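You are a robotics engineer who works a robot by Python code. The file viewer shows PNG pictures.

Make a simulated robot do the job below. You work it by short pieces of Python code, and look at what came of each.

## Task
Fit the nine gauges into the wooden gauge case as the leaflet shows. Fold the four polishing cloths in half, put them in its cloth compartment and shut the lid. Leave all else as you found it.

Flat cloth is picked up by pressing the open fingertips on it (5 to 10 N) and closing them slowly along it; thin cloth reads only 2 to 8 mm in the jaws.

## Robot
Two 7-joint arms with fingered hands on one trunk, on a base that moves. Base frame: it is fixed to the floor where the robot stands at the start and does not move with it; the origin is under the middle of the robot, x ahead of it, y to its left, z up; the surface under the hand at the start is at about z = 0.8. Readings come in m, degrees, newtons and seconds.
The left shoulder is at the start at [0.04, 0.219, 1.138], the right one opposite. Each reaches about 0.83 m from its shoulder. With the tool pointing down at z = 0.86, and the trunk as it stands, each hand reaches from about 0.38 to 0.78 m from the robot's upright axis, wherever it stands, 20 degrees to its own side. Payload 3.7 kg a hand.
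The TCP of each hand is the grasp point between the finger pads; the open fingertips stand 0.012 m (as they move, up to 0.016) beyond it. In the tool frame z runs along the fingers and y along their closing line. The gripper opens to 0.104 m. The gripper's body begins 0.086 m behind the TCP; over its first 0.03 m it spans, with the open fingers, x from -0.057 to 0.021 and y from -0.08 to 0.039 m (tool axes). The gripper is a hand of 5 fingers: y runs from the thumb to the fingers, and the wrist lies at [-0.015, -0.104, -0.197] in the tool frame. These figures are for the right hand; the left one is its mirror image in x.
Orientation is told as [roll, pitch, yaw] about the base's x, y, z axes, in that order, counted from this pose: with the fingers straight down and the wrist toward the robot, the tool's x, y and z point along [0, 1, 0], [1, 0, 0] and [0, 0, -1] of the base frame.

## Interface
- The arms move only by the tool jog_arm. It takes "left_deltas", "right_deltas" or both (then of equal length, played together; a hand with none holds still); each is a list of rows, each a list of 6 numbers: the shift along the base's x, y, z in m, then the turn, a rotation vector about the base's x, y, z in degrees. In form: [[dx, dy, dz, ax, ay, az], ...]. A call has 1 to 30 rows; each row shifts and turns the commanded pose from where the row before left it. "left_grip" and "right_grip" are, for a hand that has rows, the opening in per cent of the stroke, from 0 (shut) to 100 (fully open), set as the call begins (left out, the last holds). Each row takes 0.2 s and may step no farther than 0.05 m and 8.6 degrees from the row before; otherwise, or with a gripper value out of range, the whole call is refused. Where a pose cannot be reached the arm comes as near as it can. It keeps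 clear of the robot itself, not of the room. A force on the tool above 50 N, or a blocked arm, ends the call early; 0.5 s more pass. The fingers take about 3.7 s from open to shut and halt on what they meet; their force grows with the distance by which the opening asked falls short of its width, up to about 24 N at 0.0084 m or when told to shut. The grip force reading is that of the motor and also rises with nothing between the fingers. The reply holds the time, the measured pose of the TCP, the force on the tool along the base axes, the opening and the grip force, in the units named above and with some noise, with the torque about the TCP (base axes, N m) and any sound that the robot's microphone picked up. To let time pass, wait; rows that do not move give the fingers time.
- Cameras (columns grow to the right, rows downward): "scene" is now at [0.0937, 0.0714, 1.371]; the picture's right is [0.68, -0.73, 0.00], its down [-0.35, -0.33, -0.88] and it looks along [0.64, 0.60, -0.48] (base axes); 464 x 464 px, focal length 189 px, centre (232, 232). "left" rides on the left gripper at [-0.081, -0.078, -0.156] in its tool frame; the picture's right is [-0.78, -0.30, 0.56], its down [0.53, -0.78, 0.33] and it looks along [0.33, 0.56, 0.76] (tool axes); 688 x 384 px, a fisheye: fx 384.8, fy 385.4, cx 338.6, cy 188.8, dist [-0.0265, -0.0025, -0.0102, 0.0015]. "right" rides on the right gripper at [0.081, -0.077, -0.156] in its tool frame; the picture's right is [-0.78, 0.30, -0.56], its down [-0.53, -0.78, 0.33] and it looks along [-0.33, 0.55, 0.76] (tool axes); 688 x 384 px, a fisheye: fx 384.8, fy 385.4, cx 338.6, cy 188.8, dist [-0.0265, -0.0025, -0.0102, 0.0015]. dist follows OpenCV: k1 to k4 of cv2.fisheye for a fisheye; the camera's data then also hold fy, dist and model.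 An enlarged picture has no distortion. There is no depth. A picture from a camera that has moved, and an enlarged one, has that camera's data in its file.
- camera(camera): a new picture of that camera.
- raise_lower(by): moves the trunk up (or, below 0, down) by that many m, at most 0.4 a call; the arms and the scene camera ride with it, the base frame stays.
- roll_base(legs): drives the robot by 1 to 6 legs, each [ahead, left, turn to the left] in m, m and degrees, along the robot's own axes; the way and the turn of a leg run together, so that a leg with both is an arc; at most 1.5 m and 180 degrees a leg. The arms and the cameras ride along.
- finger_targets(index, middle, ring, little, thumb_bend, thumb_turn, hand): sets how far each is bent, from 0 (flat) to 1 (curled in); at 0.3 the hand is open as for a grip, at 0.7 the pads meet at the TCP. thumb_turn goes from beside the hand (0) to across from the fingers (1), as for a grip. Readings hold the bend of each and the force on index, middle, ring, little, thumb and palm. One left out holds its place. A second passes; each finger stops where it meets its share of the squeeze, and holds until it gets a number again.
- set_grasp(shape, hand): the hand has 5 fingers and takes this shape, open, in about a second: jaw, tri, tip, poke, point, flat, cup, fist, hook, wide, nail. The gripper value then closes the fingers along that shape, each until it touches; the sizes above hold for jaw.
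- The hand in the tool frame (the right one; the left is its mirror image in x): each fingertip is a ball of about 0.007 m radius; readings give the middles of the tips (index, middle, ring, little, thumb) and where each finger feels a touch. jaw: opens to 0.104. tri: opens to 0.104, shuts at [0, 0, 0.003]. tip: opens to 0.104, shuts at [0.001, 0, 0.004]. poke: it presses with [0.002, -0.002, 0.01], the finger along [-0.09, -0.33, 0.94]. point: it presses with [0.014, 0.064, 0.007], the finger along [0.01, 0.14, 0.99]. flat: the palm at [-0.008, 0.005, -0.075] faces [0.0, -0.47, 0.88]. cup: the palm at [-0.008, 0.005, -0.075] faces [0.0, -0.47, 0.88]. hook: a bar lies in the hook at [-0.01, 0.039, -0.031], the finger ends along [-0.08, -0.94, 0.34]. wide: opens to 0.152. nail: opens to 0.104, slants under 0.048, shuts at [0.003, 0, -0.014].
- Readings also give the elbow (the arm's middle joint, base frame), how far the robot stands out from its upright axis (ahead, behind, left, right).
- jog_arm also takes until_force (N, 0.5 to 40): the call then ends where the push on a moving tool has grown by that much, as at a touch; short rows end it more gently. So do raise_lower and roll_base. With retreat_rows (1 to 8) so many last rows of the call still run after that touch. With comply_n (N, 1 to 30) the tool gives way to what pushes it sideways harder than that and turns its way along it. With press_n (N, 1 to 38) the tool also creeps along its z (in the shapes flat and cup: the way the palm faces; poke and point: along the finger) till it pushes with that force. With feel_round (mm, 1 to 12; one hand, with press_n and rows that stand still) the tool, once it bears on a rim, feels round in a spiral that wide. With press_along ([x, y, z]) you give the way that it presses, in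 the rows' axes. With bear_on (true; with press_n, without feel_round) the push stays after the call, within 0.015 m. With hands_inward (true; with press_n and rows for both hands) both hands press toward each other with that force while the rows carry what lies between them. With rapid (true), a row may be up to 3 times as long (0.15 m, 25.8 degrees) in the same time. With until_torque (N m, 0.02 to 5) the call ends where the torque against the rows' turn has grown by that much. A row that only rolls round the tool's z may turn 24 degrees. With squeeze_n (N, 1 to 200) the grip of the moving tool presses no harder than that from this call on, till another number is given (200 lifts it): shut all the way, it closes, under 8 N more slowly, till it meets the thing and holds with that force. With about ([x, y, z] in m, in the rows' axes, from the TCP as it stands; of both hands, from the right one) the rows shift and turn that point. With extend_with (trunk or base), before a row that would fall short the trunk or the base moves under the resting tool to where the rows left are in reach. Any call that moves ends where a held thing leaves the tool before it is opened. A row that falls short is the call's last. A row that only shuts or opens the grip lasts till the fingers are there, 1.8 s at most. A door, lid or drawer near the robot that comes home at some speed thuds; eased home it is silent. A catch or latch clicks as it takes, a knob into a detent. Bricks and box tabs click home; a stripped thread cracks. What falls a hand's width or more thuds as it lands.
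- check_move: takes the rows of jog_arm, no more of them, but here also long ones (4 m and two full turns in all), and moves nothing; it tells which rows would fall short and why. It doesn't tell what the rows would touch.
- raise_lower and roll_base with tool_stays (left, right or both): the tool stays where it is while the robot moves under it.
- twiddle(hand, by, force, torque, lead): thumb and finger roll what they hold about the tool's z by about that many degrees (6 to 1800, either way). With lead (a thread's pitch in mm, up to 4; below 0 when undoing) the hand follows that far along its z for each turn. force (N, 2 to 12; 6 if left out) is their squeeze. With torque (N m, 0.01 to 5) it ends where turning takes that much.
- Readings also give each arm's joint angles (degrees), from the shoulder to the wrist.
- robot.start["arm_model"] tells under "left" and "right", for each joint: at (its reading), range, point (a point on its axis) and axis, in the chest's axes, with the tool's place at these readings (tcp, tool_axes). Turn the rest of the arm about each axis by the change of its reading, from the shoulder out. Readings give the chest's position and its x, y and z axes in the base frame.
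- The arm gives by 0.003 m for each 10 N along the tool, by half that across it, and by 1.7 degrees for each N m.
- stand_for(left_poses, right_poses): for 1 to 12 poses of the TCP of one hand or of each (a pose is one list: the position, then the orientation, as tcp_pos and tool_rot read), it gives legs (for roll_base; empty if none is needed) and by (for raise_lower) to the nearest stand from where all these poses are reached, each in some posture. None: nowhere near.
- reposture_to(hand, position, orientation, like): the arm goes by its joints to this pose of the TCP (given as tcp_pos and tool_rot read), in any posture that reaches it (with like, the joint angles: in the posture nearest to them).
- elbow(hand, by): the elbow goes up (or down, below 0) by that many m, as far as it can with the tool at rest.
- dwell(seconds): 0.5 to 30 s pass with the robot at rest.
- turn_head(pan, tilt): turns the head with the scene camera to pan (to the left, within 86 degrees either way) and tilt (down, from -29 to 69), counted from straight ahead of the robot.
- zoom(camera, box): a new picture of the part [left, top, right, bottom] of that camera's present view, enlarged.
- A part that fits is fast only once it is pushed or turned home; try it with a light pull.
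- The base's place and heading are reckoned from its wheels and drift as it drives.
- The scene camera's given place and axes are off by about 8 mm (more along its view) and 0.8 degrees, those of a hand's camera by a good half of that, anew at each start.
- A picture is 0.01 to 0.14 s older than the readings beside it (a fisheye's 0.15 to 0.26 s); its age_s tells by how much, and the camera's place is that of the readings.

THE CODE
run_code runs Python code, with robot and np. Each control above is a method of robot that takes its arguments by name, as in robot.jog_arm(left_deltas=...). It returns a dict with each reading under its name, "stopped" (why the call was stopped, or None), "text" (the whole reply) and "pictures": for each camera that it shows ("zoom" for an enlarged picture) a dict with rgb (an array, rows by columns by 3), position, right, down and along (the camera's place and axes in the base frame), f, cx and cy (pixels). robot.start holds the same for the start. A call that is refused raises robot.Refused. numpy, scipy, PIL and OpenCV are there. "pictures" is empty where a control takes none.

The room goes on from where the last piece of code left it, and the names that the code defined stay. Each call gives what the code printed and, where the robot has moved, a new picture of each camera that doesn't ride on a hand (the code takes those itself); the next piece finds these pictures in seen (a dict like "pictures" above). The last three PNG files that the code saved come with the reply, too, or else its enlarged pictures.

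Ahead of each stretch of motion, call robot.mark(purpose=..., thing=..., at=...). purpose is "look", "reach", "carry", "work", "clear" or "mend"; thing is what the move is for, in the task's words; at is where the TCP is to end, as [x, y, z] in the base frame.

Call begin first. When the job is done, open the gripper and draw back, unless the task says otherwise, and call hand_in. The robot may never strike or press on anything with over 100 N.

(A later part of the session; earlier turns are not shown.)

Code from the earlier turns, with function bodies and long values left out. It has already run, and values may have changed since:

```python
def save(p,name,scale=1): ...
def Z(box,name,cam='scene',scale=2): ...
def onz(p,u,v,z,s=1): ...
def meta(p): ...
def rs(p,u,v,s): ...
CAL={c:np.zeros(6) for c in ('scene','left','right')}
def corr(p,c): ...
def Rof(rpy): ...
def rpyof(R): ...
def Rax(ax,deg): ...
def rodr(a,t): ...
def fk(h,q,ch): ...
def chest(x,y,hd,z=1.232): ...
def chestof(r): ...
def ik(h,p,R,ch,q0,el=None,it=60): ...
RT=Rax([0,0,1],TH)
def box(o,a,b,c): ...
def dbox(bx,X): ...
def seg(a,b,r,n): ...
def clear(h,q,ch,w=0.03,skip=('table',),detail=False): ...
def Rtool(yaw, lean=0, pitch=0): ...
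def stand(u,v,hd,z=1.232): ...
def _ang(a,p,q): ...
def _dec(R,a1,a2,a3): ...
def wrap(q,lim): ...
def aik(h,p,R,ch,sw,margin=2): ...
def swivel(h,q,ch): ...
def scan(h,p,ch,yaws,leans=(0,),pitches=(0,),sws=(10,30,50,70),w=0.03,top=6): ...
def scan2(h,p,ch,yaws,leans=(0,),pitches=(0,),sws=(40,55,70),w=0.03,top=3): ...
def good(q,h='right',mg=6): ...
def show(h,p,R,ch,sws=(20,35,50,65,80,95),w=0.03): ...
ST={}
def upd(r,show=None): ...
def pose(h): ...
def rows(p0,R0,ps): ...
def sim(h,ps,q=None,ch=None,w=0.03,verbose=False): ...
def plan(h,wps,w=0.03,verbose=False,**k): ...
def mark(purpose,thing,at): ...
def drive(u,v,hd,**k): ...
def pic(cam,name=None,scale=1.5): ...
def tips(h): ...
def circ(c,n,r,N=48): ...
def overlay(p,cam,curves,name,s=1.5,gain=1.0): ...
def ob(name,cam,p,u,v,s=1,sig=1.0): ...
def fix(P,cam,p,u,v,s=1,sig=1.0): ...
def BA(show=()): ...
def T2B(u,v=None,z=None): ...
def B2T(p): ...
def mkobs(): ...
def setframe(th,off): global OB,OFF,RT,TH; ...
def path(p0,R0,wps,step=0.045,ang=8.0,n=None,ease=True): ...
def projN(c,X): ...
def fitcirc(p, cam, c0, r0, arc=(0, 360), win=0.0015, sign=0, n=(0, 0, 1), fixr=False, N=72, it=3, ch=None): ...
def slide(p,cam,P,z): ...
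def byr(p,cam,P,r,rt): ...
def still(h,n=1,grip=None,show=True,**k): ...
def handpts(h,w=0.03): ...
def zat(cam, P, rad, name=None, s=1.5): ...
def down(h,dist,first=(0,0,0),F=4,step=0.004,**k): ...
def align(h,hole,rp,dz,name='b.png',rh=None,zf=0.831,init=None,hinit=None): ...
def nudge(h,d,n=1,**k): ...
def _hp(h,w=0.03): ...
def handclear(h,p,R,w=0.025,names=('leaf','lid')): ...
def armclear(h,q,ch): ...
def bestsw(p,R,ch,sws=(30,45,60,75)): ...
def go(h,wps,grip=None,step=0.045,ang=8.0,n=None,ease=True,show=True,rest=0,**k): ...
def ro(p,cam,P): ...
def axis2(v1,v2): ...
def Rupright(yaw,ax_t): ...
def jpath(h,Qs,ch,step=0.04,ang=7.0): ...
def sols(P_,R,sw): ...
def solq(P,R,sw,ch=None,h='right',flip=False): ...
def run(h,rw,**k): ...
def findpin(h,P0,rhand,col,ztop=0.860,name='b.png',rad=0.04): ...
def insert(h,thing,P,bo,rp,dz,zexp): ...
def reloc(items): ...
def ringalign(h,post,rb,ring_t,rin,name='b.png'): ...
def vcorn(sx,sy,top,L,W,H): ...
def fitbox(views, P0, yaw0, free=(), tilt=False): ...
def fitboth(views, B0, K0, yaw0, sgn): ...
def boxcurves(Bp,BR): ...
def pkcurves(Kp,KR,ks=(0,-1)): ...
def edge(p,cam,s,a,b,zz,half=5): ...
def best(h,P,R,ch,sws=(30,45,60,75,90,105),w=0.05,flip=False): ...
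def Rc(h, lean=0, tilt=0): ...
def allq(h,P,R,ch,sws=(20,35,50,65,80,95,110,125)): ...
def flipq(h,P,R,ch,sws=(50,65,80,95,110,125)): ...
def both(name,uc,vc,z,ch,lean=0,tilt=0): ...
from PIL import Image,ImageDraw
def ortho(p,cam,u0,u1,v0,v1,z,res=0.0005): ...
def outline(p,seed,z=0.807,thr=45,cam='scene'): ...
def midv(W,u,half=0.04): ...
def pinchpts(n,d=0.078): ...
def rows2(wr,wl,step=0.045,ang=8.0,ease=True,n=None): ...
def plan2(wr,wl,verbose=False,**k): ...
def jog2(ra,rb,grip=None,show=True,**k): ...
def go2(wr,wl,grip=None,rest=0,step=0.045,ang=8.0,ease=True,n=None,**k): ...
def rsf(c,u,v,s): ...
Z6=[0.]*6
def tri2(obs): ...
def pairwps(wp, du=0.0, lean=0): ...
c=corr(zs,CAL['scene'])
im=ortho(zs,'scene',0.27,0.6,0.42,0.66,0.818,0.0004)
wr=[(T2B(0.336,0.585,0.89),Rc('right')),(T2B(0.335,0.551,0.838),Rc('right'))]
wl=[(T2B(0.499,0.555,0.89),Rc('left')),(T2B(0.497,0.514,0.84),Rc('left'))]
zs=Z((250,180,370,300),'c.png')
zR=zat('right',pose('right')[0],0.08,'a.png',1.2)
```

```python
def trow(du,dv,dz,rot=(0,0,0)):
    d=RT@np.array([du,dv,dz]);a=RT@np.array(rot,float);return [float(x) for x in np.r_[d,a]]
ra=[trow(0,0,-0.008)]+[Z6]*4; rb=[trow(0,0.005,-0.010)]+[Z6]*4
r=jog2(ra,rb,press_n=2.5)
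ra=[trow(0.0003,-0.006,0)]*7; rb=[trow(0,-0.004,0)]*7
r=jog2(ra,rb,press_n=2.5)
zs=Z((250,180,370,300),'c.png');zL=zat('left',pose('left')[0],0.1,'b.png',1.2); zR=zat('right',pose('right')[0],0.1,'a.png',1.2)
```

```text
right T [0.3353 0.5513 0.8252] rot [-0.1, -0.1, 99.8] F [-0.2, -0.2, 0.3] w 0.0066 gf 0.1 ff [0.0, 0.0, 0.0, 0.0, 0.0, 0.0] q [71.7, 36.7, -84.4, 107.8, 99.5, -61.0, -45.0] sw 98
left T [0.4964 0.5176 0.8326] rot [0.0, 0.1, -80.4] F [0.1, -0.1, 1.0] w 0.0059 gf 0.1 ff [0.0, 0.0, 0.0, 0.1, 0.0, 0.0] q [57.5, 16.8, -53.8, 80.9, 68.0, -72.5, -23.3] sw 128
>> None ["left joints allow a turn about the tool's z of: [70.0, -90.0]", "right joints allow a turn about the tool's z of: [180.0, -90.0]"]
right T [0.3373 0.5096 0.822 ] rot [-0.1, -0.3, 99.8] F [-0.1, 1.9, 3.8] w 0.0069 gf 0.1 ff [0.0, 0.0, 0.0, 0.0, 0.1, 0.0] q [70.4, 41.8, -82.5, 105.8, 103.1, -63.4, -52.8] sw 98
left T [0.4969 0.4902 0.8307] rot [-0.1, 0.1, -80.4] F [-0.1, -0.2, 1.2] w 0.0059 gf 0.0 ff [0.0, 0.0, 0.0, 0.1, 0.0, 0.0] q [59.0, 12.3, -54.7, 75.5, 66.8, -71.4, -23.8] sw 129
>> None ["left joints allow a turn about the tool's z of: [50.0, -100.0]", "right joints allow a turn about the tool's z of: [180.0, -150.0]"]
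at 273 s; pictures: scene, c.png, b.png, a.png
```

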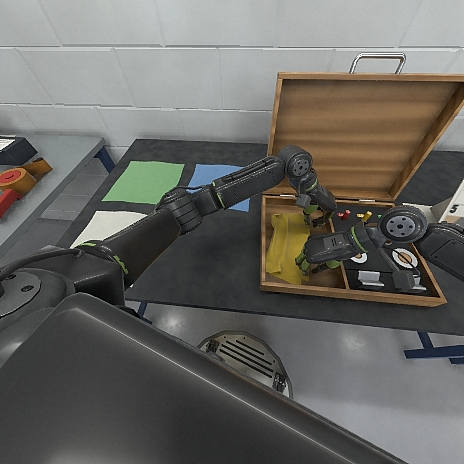

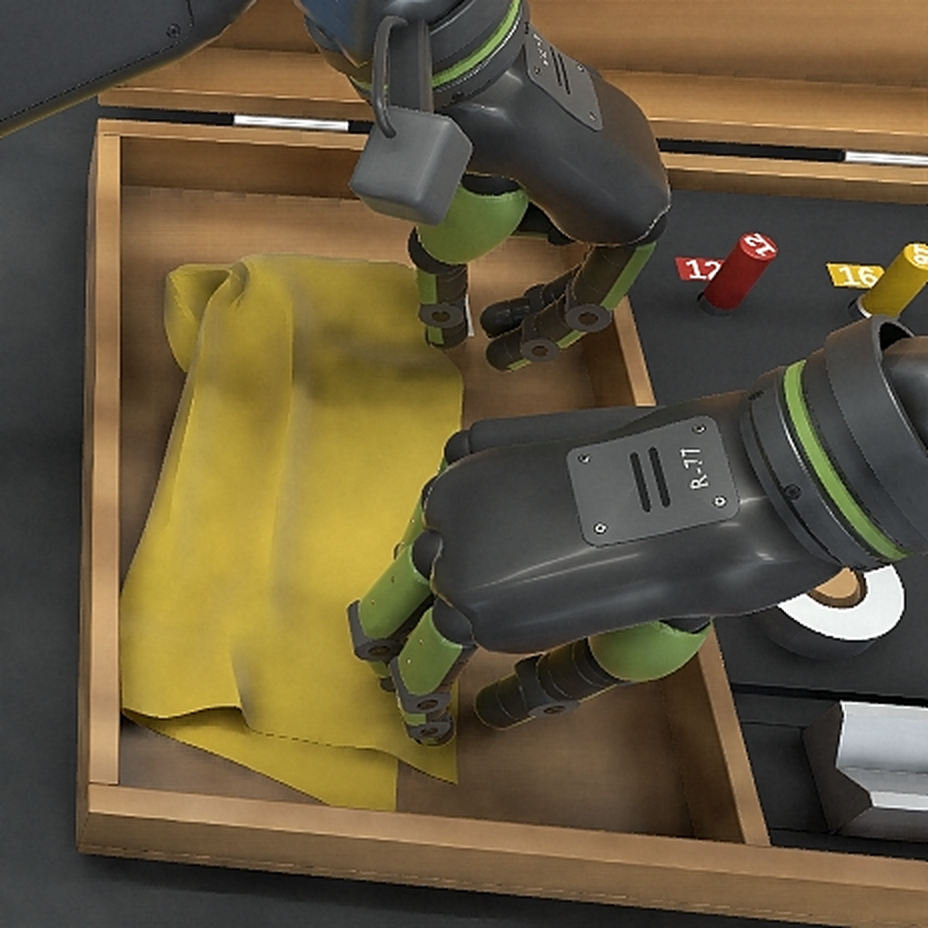

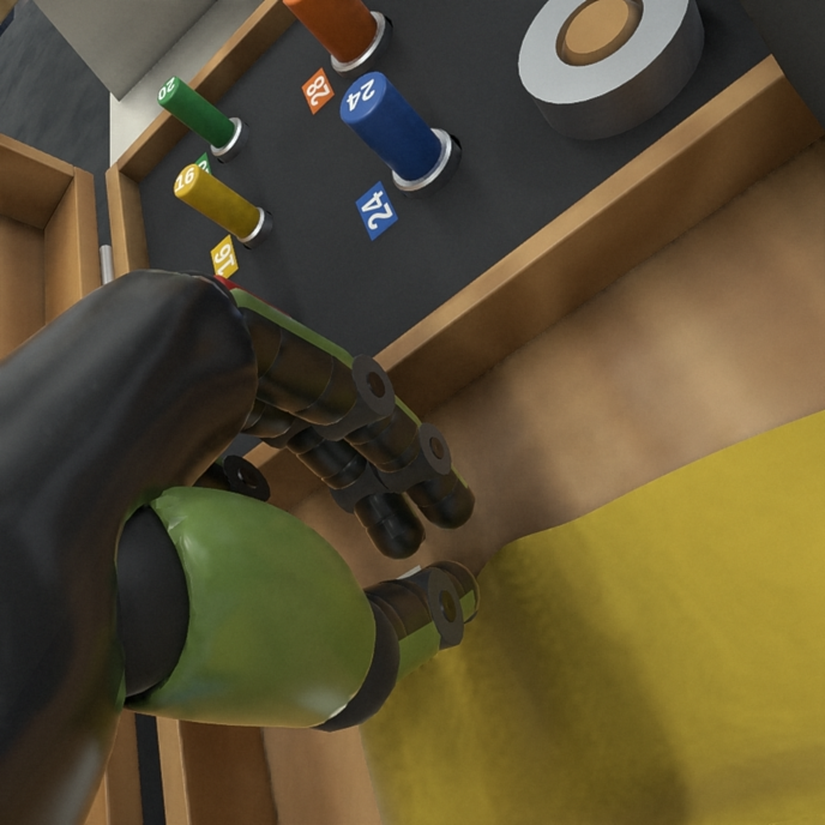

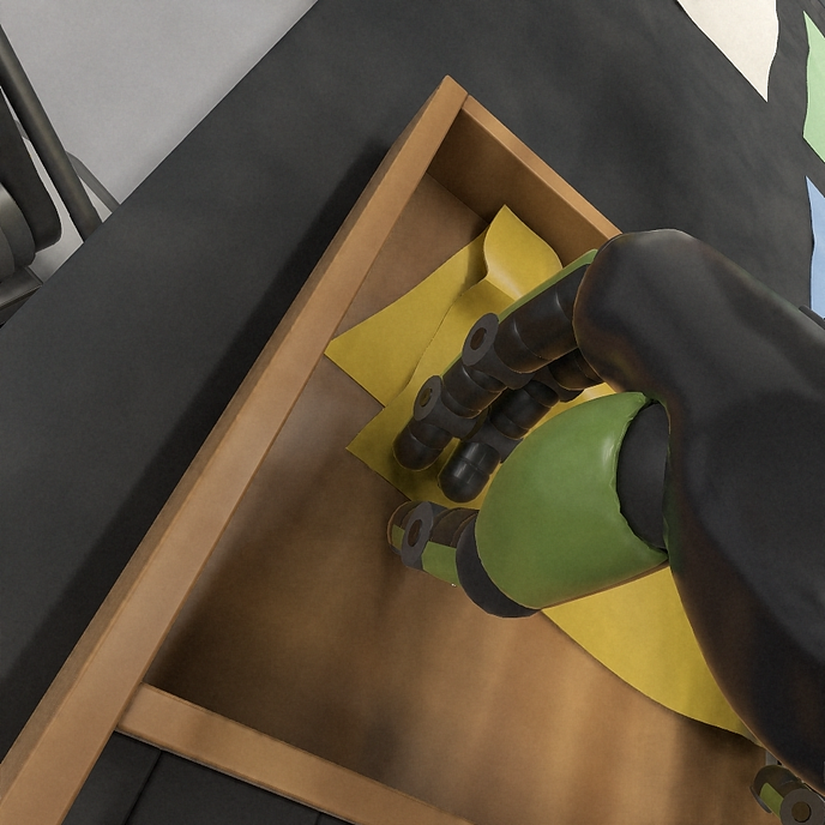

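```python
mark('mend','yellow polishing cloth: pinch its top hem',T2B(0.339,0.547,0.822))
wr=[(T2B(0.338,0.518,0.838),Rc('right')),(T2B(0.339,0.547,0.84),Rc('right'))]
wl=[(T2B(0.503,0.505,0.843),Rc('left')),(T2B(0.514,0.542,0.845),Rc('left'))]
go2(wr,wl,n=3,ease=False)
r=jog2([Z6]*6,[Z6]*6,grip=55)
zs=Z((250,180,370,300),'c.png');zL=zat('left',pose('left')[0],0.1,'b.png',1.2); zR=zat('right',pose('right')[0],0.1,'a.png',1.2)
```

```text
right T [0.3388 0.546  0.8388] rot [0.0, 0.4, 99.7] F [-0.2, -0.2, 0.3] w 0.0076 gf 0.0 ff [0.0, 0.0, 0.0, 0.0, 0.1, 0.0] q [72.4, 36.9, -82.5, 107.7, 100.4, -63.4, -44.7] sw 99
left T [0.5143 0.5417 0.8439] rot [0.4, -0.2, -80.1] F [0.2, -0.4, 1.2] w 0.0059 gf 0.1 ff [0.0, 0.0, 0.0, 0.0, 0.0, 0.0] q [57.8, 19.9, -51.5, 81.5, 70.1, -73.9, -25.7] sw 128
>> None ["left joints allow a turn about the tool's z of: [70.0, -110.0]", "right joints allow a turn about the tool's z of: [180.0, -150.0]"]
right T [0.3389 0.5462 0.8388] rot [0.0, 0.3, 99.7] F [-0.4, -0.4, 0.1] w 0.0561 gf 0.0 ff [0.0, 0.0, 0.0, 0.0, 0.0, 0.1] q [72.4, 36.9, -82.5, 107.7, 100.4, -63.4, -44.7] sw 99
left T [0.5144 0.5418 0.8438] rot [0.4, -0.2, -80.1] F [0.3, -0.7, 1.1] w 0.0568 gf 0.1 ff [0.1, 0.0, 0.0, 0.0, 0.1, 0.0] q [57.9, 19.9, -51.6, 81.5, 70.1, -73.9, -25.7] sw 128
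>> None ["left joints allow a turn about the tool's z of: [70.0, -110.0]", "right joints allow a turn about the tool's z of: [180.0, -150.0]"]
at 276 s; pictures: scene, c.png, b.png, a.png
```

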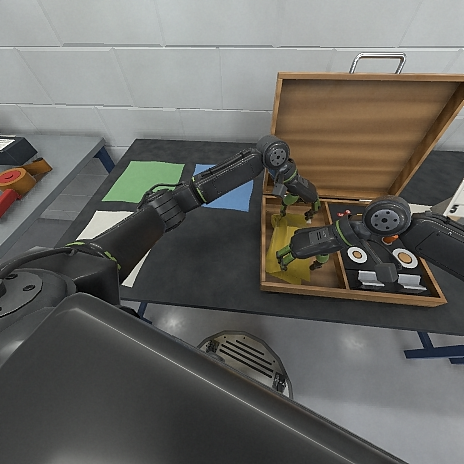

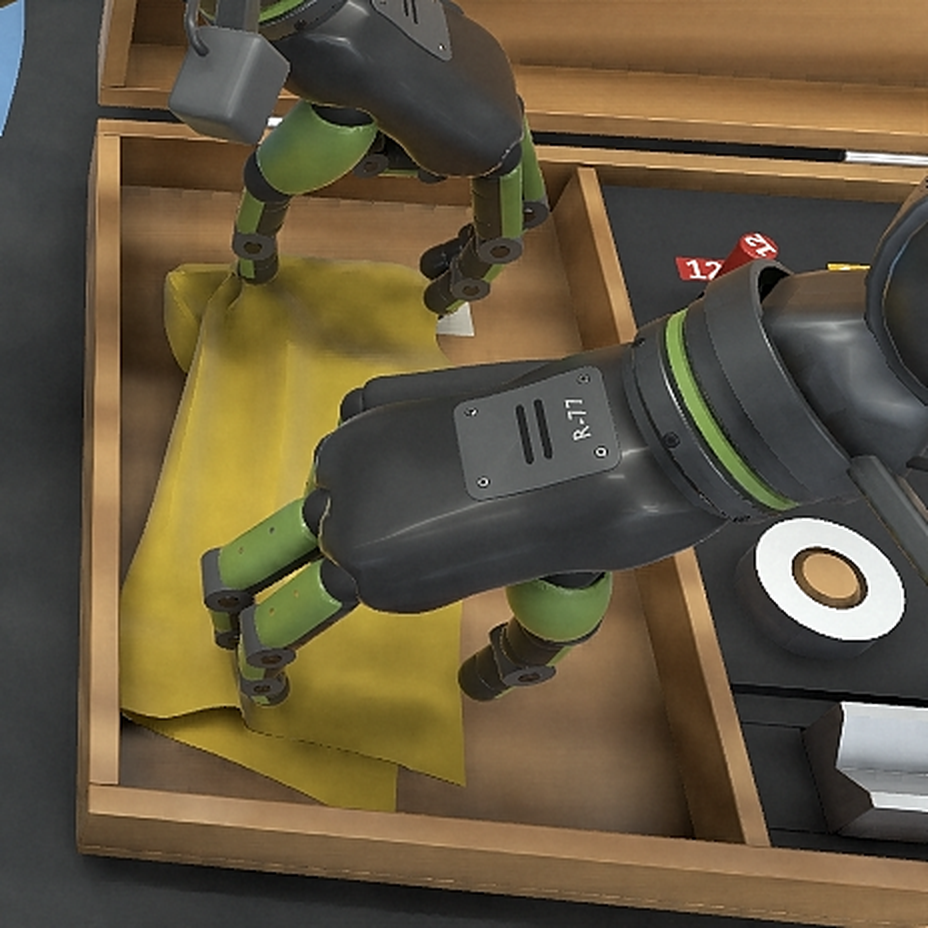

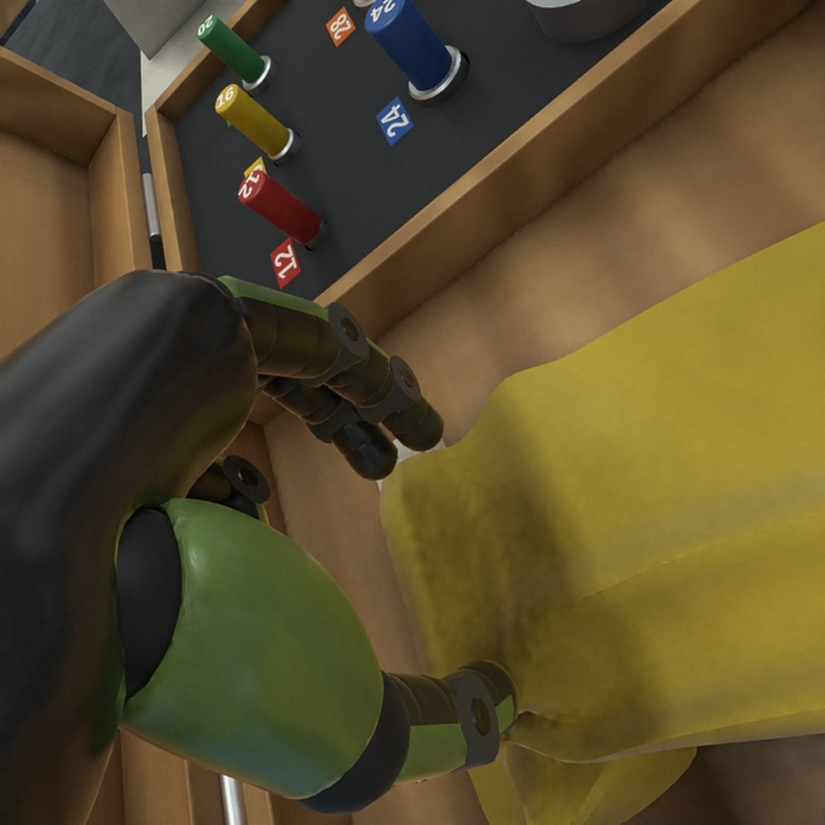

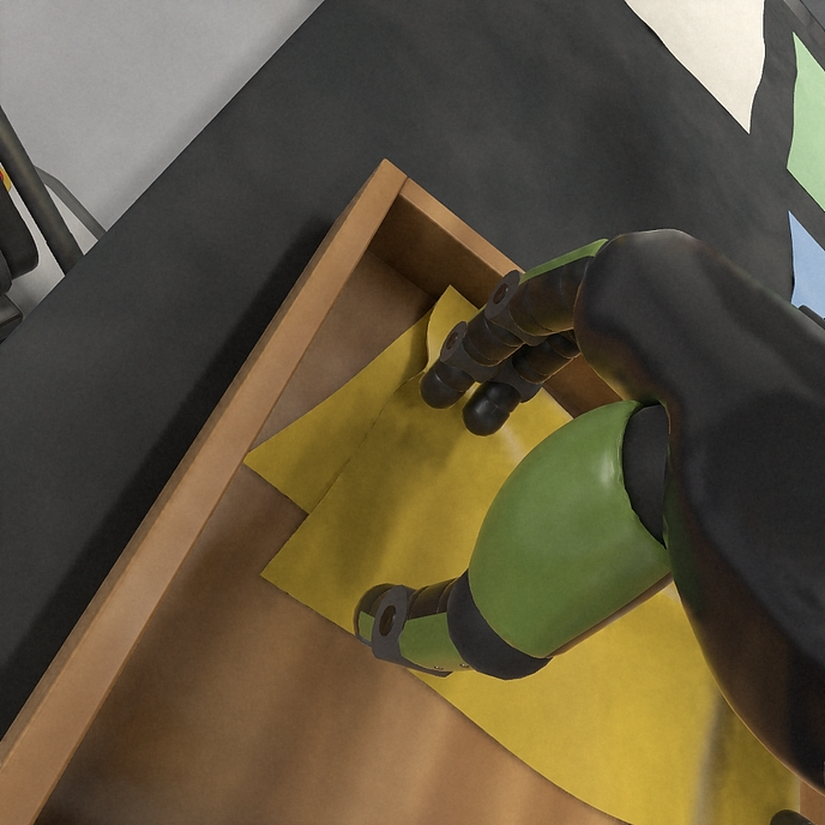

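```python
c=corr(zs,CAL['scene'])
print('top corner',B2T(onz(c,465,786,0.815,2)),'hem',B2T(onz(c,460,620,0.815,2)),B2T(onz(c,448,358,0.818,2)),B2T(onz(c,436,318,0.822,2)),'near edge',B2T(onz(c,255,733,0.816,2)),'far',B2T(onz(c,400,265,0.825,2)))
tr=tips('right');tl=tips('left')
for n,T,(u,v) in (('r th',tr[4],(479,678)),('r idx',tr[0],(270,685)),('l idx',tl[0],(441,298)),('l mid',tl[1],(436,262)),('l th',tl[4],(261,265))):
    print(n,B2T(T),B2T(onz(c,u,v,T[2],2)))
```

```text
top corner [0.3098 0.5125 0.815 ] hem [0.374  0.5054 0.815 ] [0.4942 0.4947 0.818 ] [0.512  0.4985 0.822 ] near edge [0.3223 0.5833 0.816 ] far [0.5376 0.5112 0.825 ]
r th [0.3393 0.51   0.8352] [0.341  0.5098 0.8352]
r idx [0.3299 0.5807 0.8344] [0.3323 0.5814 0.8344]
l idx [0.5056 0.507  0.8396] [0.508  0.5023 0.8396]
l mid [0.5224 0.5053 0.8402] [0.5269 0.502  0.8402]
l th [0.5146 0.5782 0.8405] [0.5189 0.5743 0.8405]
at 276 s; pictures: none, as the robot has not moved
```

```python
ra=[trow(0,0.012,-0.005),trow(0,0,-0.004)]+[Z6]*5; rb=[trow(-0.001,0.012,-0.006),trow(0,0,-0.008)]+[Z6]*5
r=jog2(ra,rb,press_n=6.5)
if min(ST['left_wrist_force'][2]-1,ST['right_wrist_force'][2])<4: r=jog2([Z6]*3,[Z6]*3,press_n=6.5)
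print(ST['right_torque'],ST['left_torque'],r.get('right_touch'),r.get('left_touch'))
r=jog2([Z6]*11,[Z6]*11,grip=0,press_n=6.5)
print(ST['right_fingertips'],ST['left_fingertips'])
zs=Z((250,180,370,300),'c.png');zL=zat('left',pose('left')[0],0.08,'b.png',1.2); zR=zat('right',pose('right')[0],0.08,'a.png',1.2)
```

```text
right T [0.3391 0.5588 0.8222] rot [-0.1, -0.2, 99.7] F [-0.8, -1.7, 7.3] w 0.0564 gf 0.1 ff [0.0, 0.1, 0.1, 0.0, 0.0, 0.1] q [70.4, 35.2, -83.3, 106.7, 98.3, -61.4, -44.5] sw 100
left T [0.5125 0.5544 0.8266] rot [0.5, -0.1, -80.1] F [0.1, -0.4, 1.4] w 0.0568 gf 0.0 ff [0.0, 0.1, 0.0, 0.0, 0.0, 0.0] q [55.5, 21.7, -51.5, 82.6, 69.9, -72.6, -27.1] sw 128
>> None ["left joints allow a turn about the tool's z of: [70.0, -120.0]", "right joints allow a turn about the tool's z of: [180.0, -150.0]"]
right T [0.3392 0.5582 0.822 ] rot [-0.1, -0.1, 99.7] F [-0.5, -1.7, 6.4] w 0.0574 gf 0.1 ff [0.0, 0.0, 0.0, 0.1, 0.0, 0.0] q [70.4, 35.2, -83.4, 106.7, 98.2, -61.5, -44.5] sw 100
left T [0.5133 0.5541 0.8229] rot [0.5, -0.1, -80.1] F [-0.3, -0.5, 2.2] w 0.0568 gf 0.0 ff [0.0, 0.0, 0.0, 0.0, 0.1, 0.1] q [55.2, 21.6, -51.6, 82.2, 69.8, -72.2, -27.4] sw 128
>> None ["left joints allow a turn about the tool's z of: [70.0, -110.0]", "right joints allow a turn about the tool's z of: [180.0, -150.0]"]
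[0.2, 0.02, -0.01] [0.26, -0.01, 0.08] None None
right T [0.3395 0.5576 0.821 ] rot [-0.2, 0.5, 99.7] F [0.3, -1.9, 6.1] w 0.0 gf 19.9 ff [0.1, 0.0, 0.0, 0.0, 0.0, 0.0] q [70.6, 35.0, -83.6, 106.6, 97.7, -61.7, -44.1] sw 99
left T [0.5131 0.5526 0.8172] rot [0.5, -0.2, -80.1] F [-0.3, -0.9, 6.9] w 0.0 gf 24.3 ff [0.0, 0.1, 0.0, 0.0, 0.0, 0.1] q [54.7, 21.4, -51.7, 81.7, 69.5, -71.5, -28.0] sw 128
>> None ["left joints allow a turn about the tool's z of: [70.0, -110.0]", "right joints allow a turn about the tool's z of: [180.0, -150.0]"]
[[0.0097, -0.0008, 0.0014], [-0.0091, -0.0031, 0.0016], [-0.0249, -0.0087, -0.0613], [-0.0355, -0.0073, -0.0671], [0.001, -0.0125, 0.0025]] [[-0.0107, 0.0026, 0.0044], [0.0082, 0.0046, 0.0054], [0.0254, -0.0052, -0.0649], [0.0369, -0.0051, -0.07], [-0.0001, -0.0088, 0.0044]]
at 283 s; pictures: scene, c.png, b.png, a.png
```

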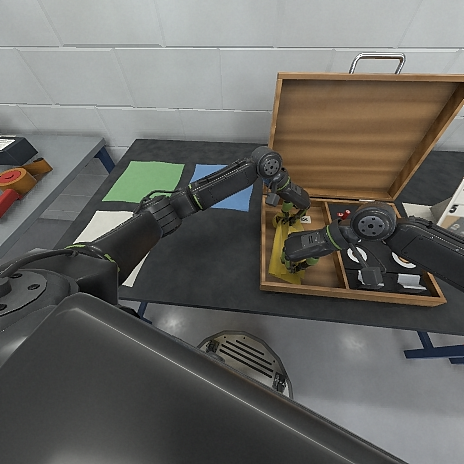

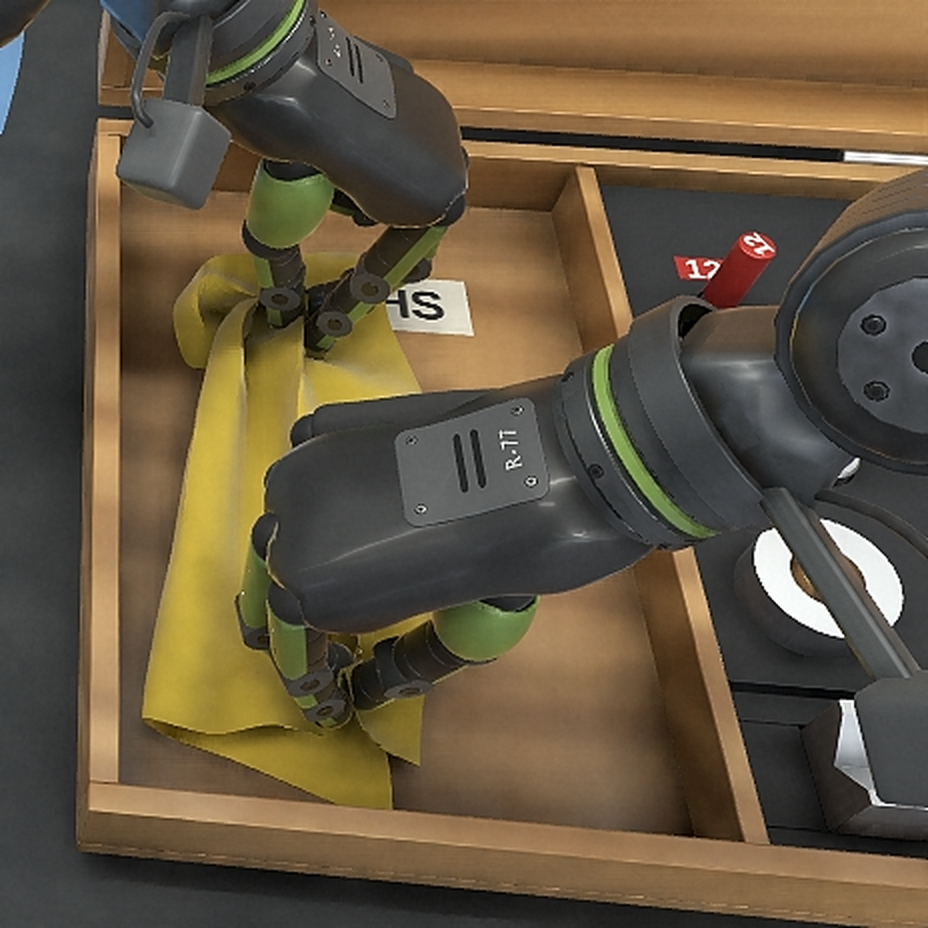

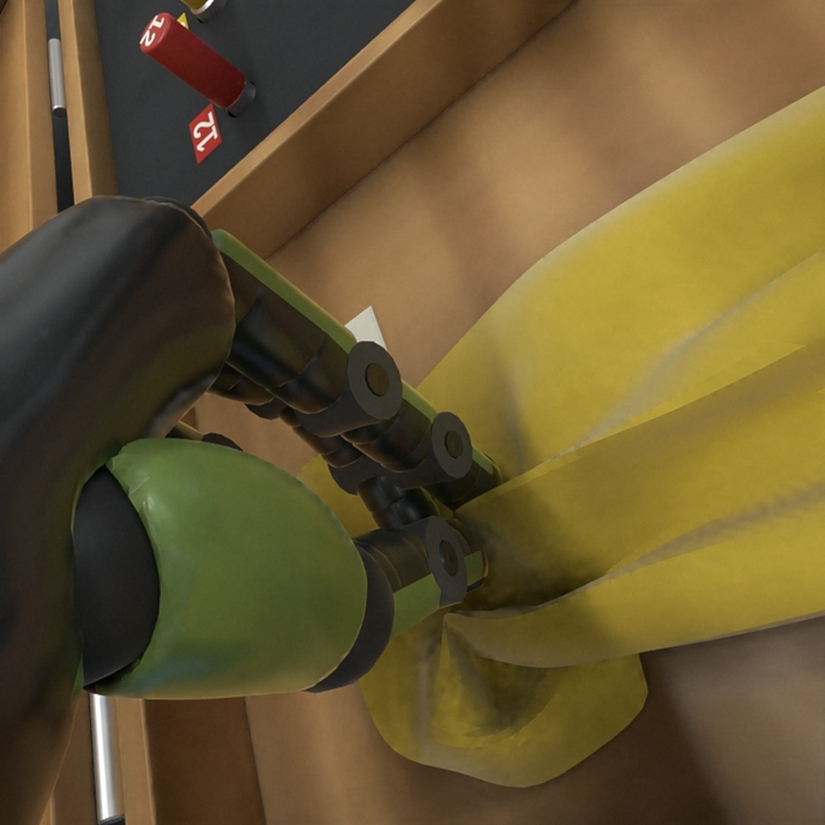

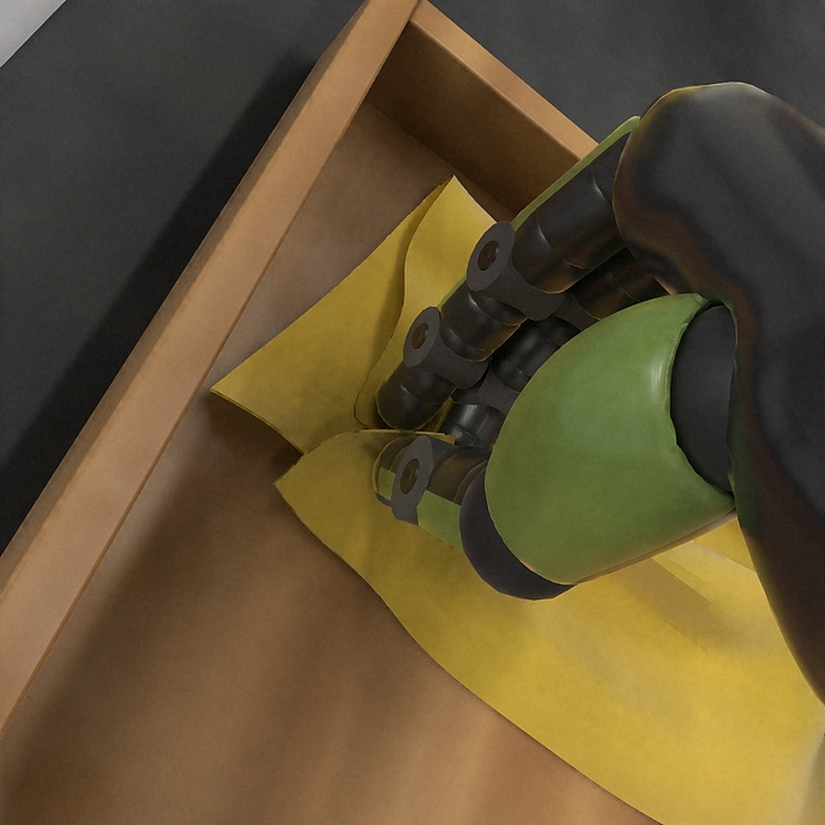

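```python
mark('mend','yellow polishing cloth: lift it open',T2B(0.33,0.59,1.04))
a=B2T(pose('right')[0]);b=B2T(pose('left')[0])
wr=[(T2B(a+[-0.001,0.004,0.03]),Rc('right')),(T2B(a+[-0.008,0.03,0.12]),Rc('right'))]
wl=[(T2B(b+[-0.001,0.004,0.03]),Rc('left')),(T2B(b+[-0.008,0.035,0.124]),Rc('left'))]
go2(wr,wl,step=0.02,rest=1)
zs=Z((220,140,380,300),'c.png');pR=pic('right','a.png',1.5);pL=pic('left','b.png',1.5)
```

```text
right T [0.3307 0.5885 0.9388] rot [0.1, -0.4, 99.8] F [-0.4, -0.1, -0.1] w 0.0 gf 20.0 ff [0.0, 0.0, 0.0, 0.0, 0.0, 0.0] q [82.0, 31.7, -76.6, 111.5, 106.0, -68.6, -31.8] sw 101
left T [0.5055 0.5888 0.9386] rot [-0.2, 0.2, -80.1] F [-0.5, -0.7, 1.0] w 0.0 gf 24.1 ff [0.0, 0.0, 0.0, 0.0, 0.0, 0.1] q [64.0, 26.2, -45.9, 91.0, 77.2, -85.1, -19.6] sw 129
>> None ["left joints allow a turn about the tool's z of: [100.0, -210.0]", "right joints allow a turn about the tool's z of: [200.0, -160.0]"]
at 286 s; pictures: scene, c.png, a.png, b.png
```

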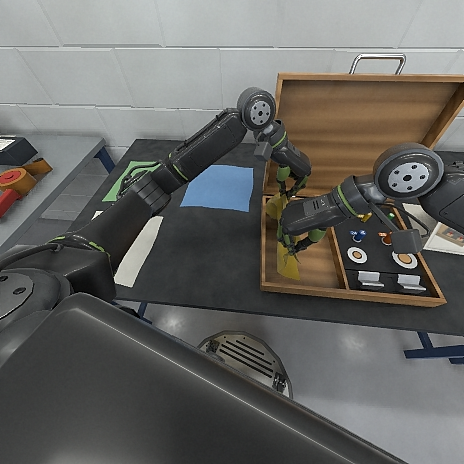

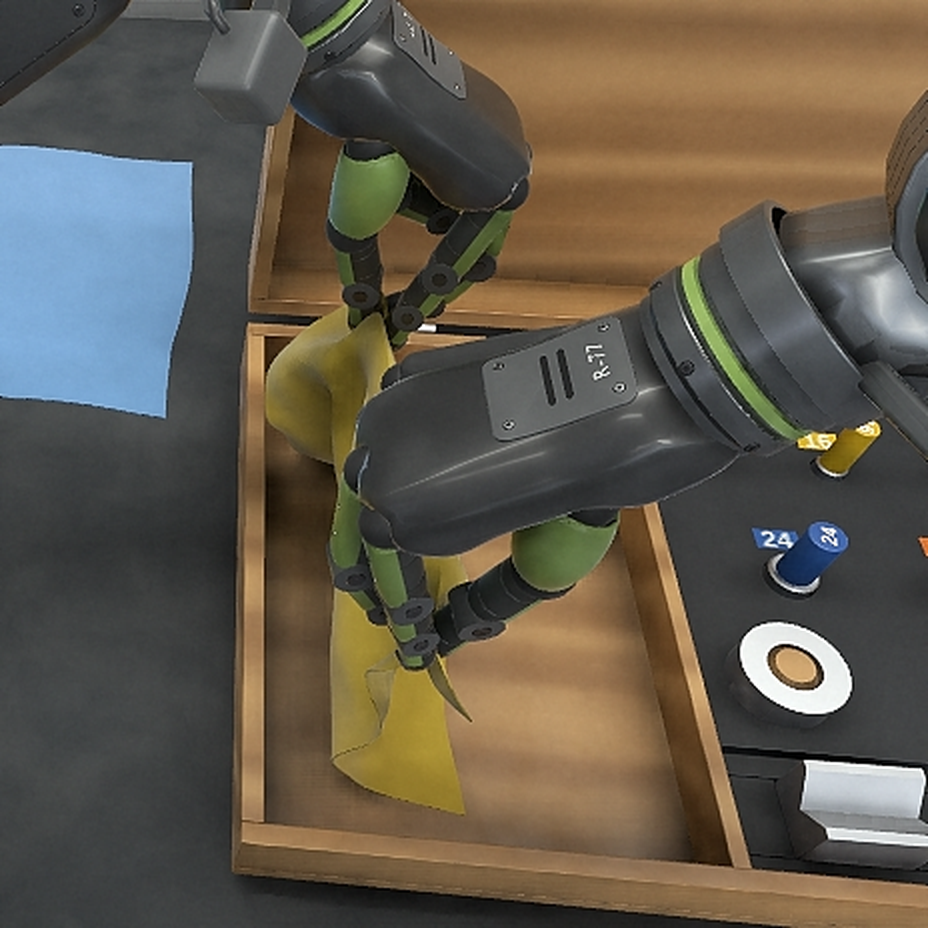

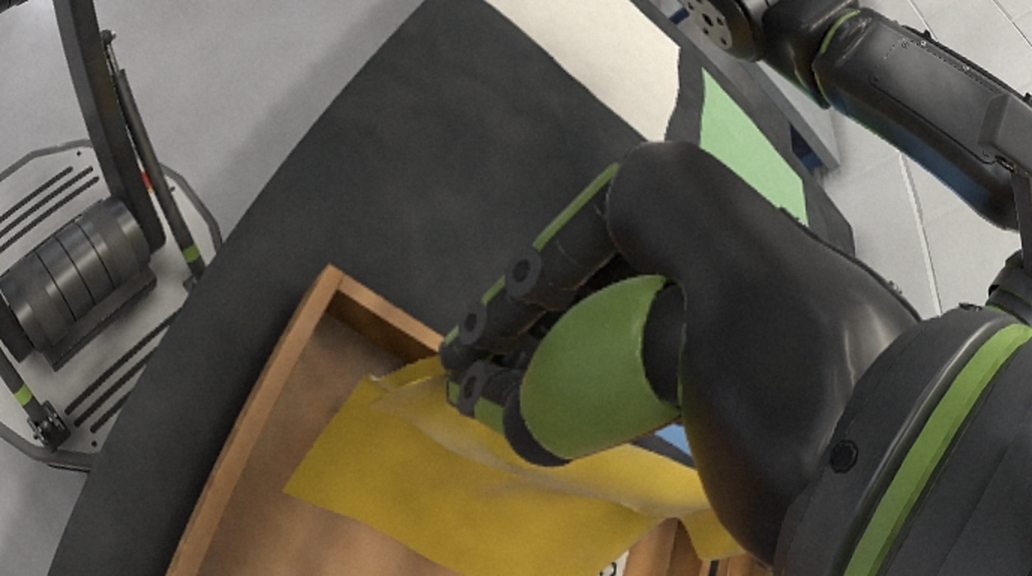

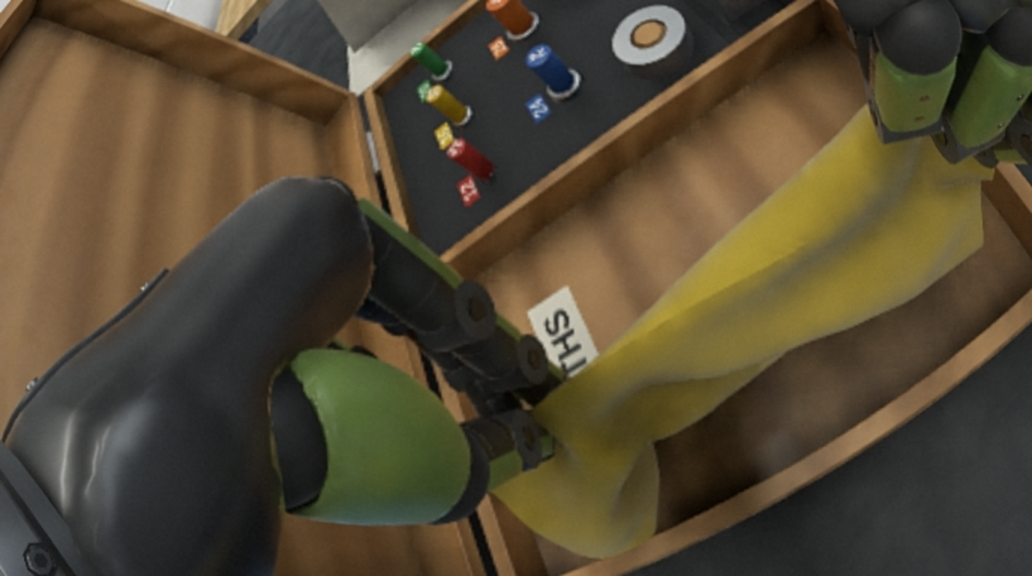

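```python
a=B2T(pose('right')[0]);b=B2T(pose('left')[0])
wr=[(T2B(a+[-0.005,0.01,0.075]),Rc('right')),(T2B(a+[-0.015,0.15,0.105]),Rc('right'))]
wl=[(T2B(b+[-0.005,0.01,0.075]),Rc('left')),(T2B(b+[-0.015,0.15,0.105]),Rc('left'))]
plan2(wr,wl,step=0.03)
go2(wr,wl,step=0.03,rest=3)
zs=Z((130,100,330,300),'c.png');pR=pic('right','a.png',1.5);pL=pic('left','b.png',1.5)
```

```text
sim worst (np.float64(0.23), 'table/arm', 0) err 0.0 end q [ 98.   6. -75. 102. 108. -68. -11.] sw 95 rows 9
sim worst (np.float64(0.062), 'lid/hand', 0) err 0.0 end q [ 67.  45. -31. 101.  96. -99. -20.] sw 132 rows 9
every row is in reach
left fingertips at the last pose, as now bent (base frame): [[0.373, 0.829, 1.039], [0.391, 0.83, 1.038], [0.406, 0.841, 1.109], [0.418, 0.844, 1.113], [0.381, 0.841, 1.039]]
right fingertips at the last pose, as now bent (base frame): [[0.202, 0.799, 1.041], [0.22, 0.802, 1.041], [0.236, 0.803, 1.11], [0.248, 0.803, 1.115], [0.21, 0.793, 1.042]]
right T [0.3163 0.7379 1.044 ] rot [0.1, 0.2, 99.8] F [-0.3, -0.6, 0.0] w 0.0 gf 20.1 ff [0.0, 0.2, 0.0, 0.1, 0.0, 0.0] q [98.3, 6.7, -74.4, 102.4, 108.5, -67.9, -10.8] sw 95
left T [0.4904 0.7387 1.0427] rot [-0.1, 0.1, -80.3] F [-0.3, -0.7, 0.9] w 0.0 gf 23.6 ff [0.1, 0.0, 0.0, 0.0, 0.1, 0.1] q [67.8, 44.9, -32.1, 101.4, 95.5, -99.0, -19.9] sw 131
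>> None ["left joints allow a turn about the tool's z of: [140.0, -120.0]", "right joints allow a turn about the tool's z of: [130.0, -100.0]"]
at 290 s; pictures: scene, c.png, a.png, b.png
```

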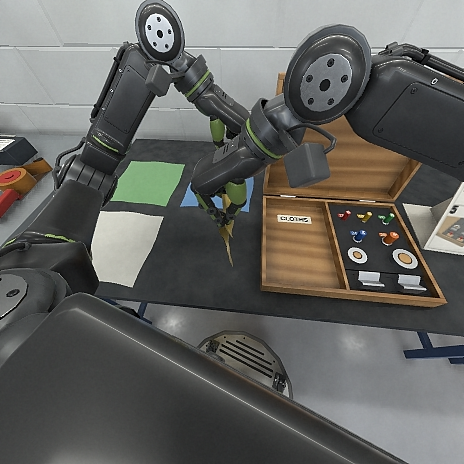

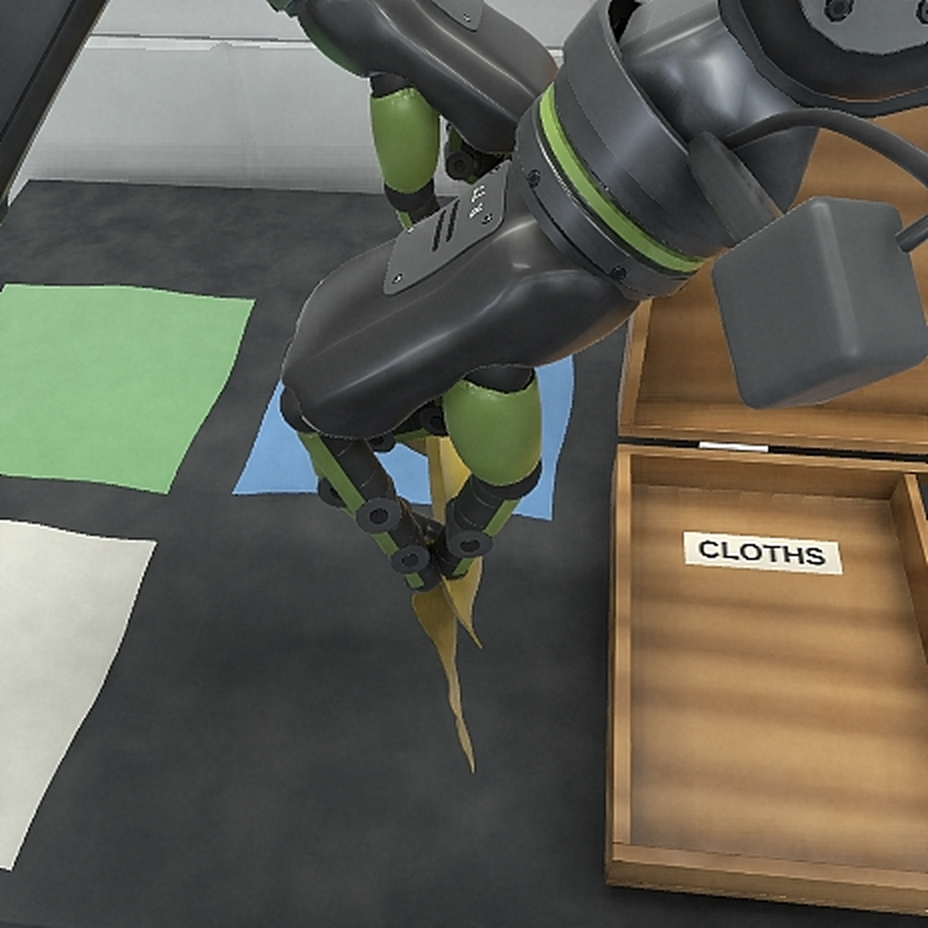

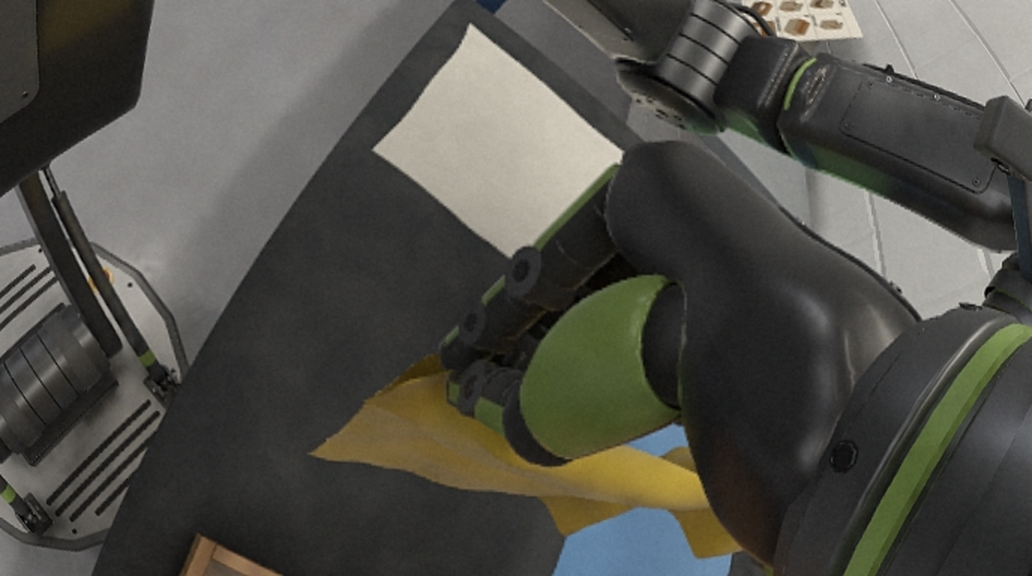

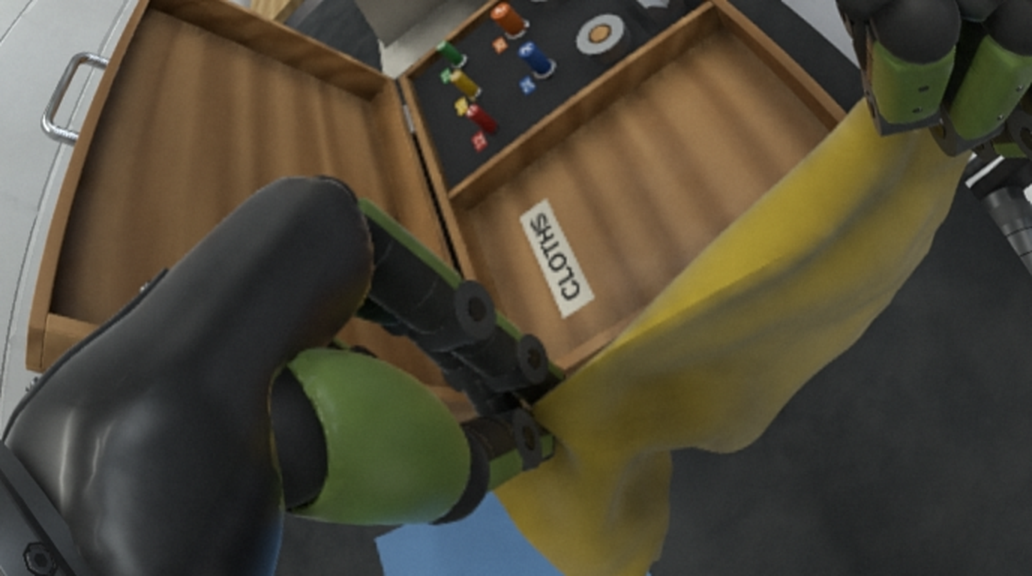

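```python
zR=robot.zoom(camera='right',box=[290,190,530,384])['pictures']['zoom'];save(zR,'a.png',1.5)
zL=robot.zoom(camera='left',box=[290,190,530,384])['pictures']['zoom'];save(zL,'b.png',1.5)
print('low near corner',tri2([(zs,'scene',473,772,2),(pR,'right',310,453,1.5)]),'top near corner',tri2([(zs,'scene',481,648,2),(pR,'right',367,402,1.5)]))
print(zR['rgb'].shape)
```

```text
low near corner (array([0.3169, 0.722 , 0.854 ]), np.float64(3.0)) top near corner (array([0.2931, 0.715 , 1.0185]), np.float64(2.6))
(688, 688, 3)
at 290 s; pictures: a.png, b.png
```

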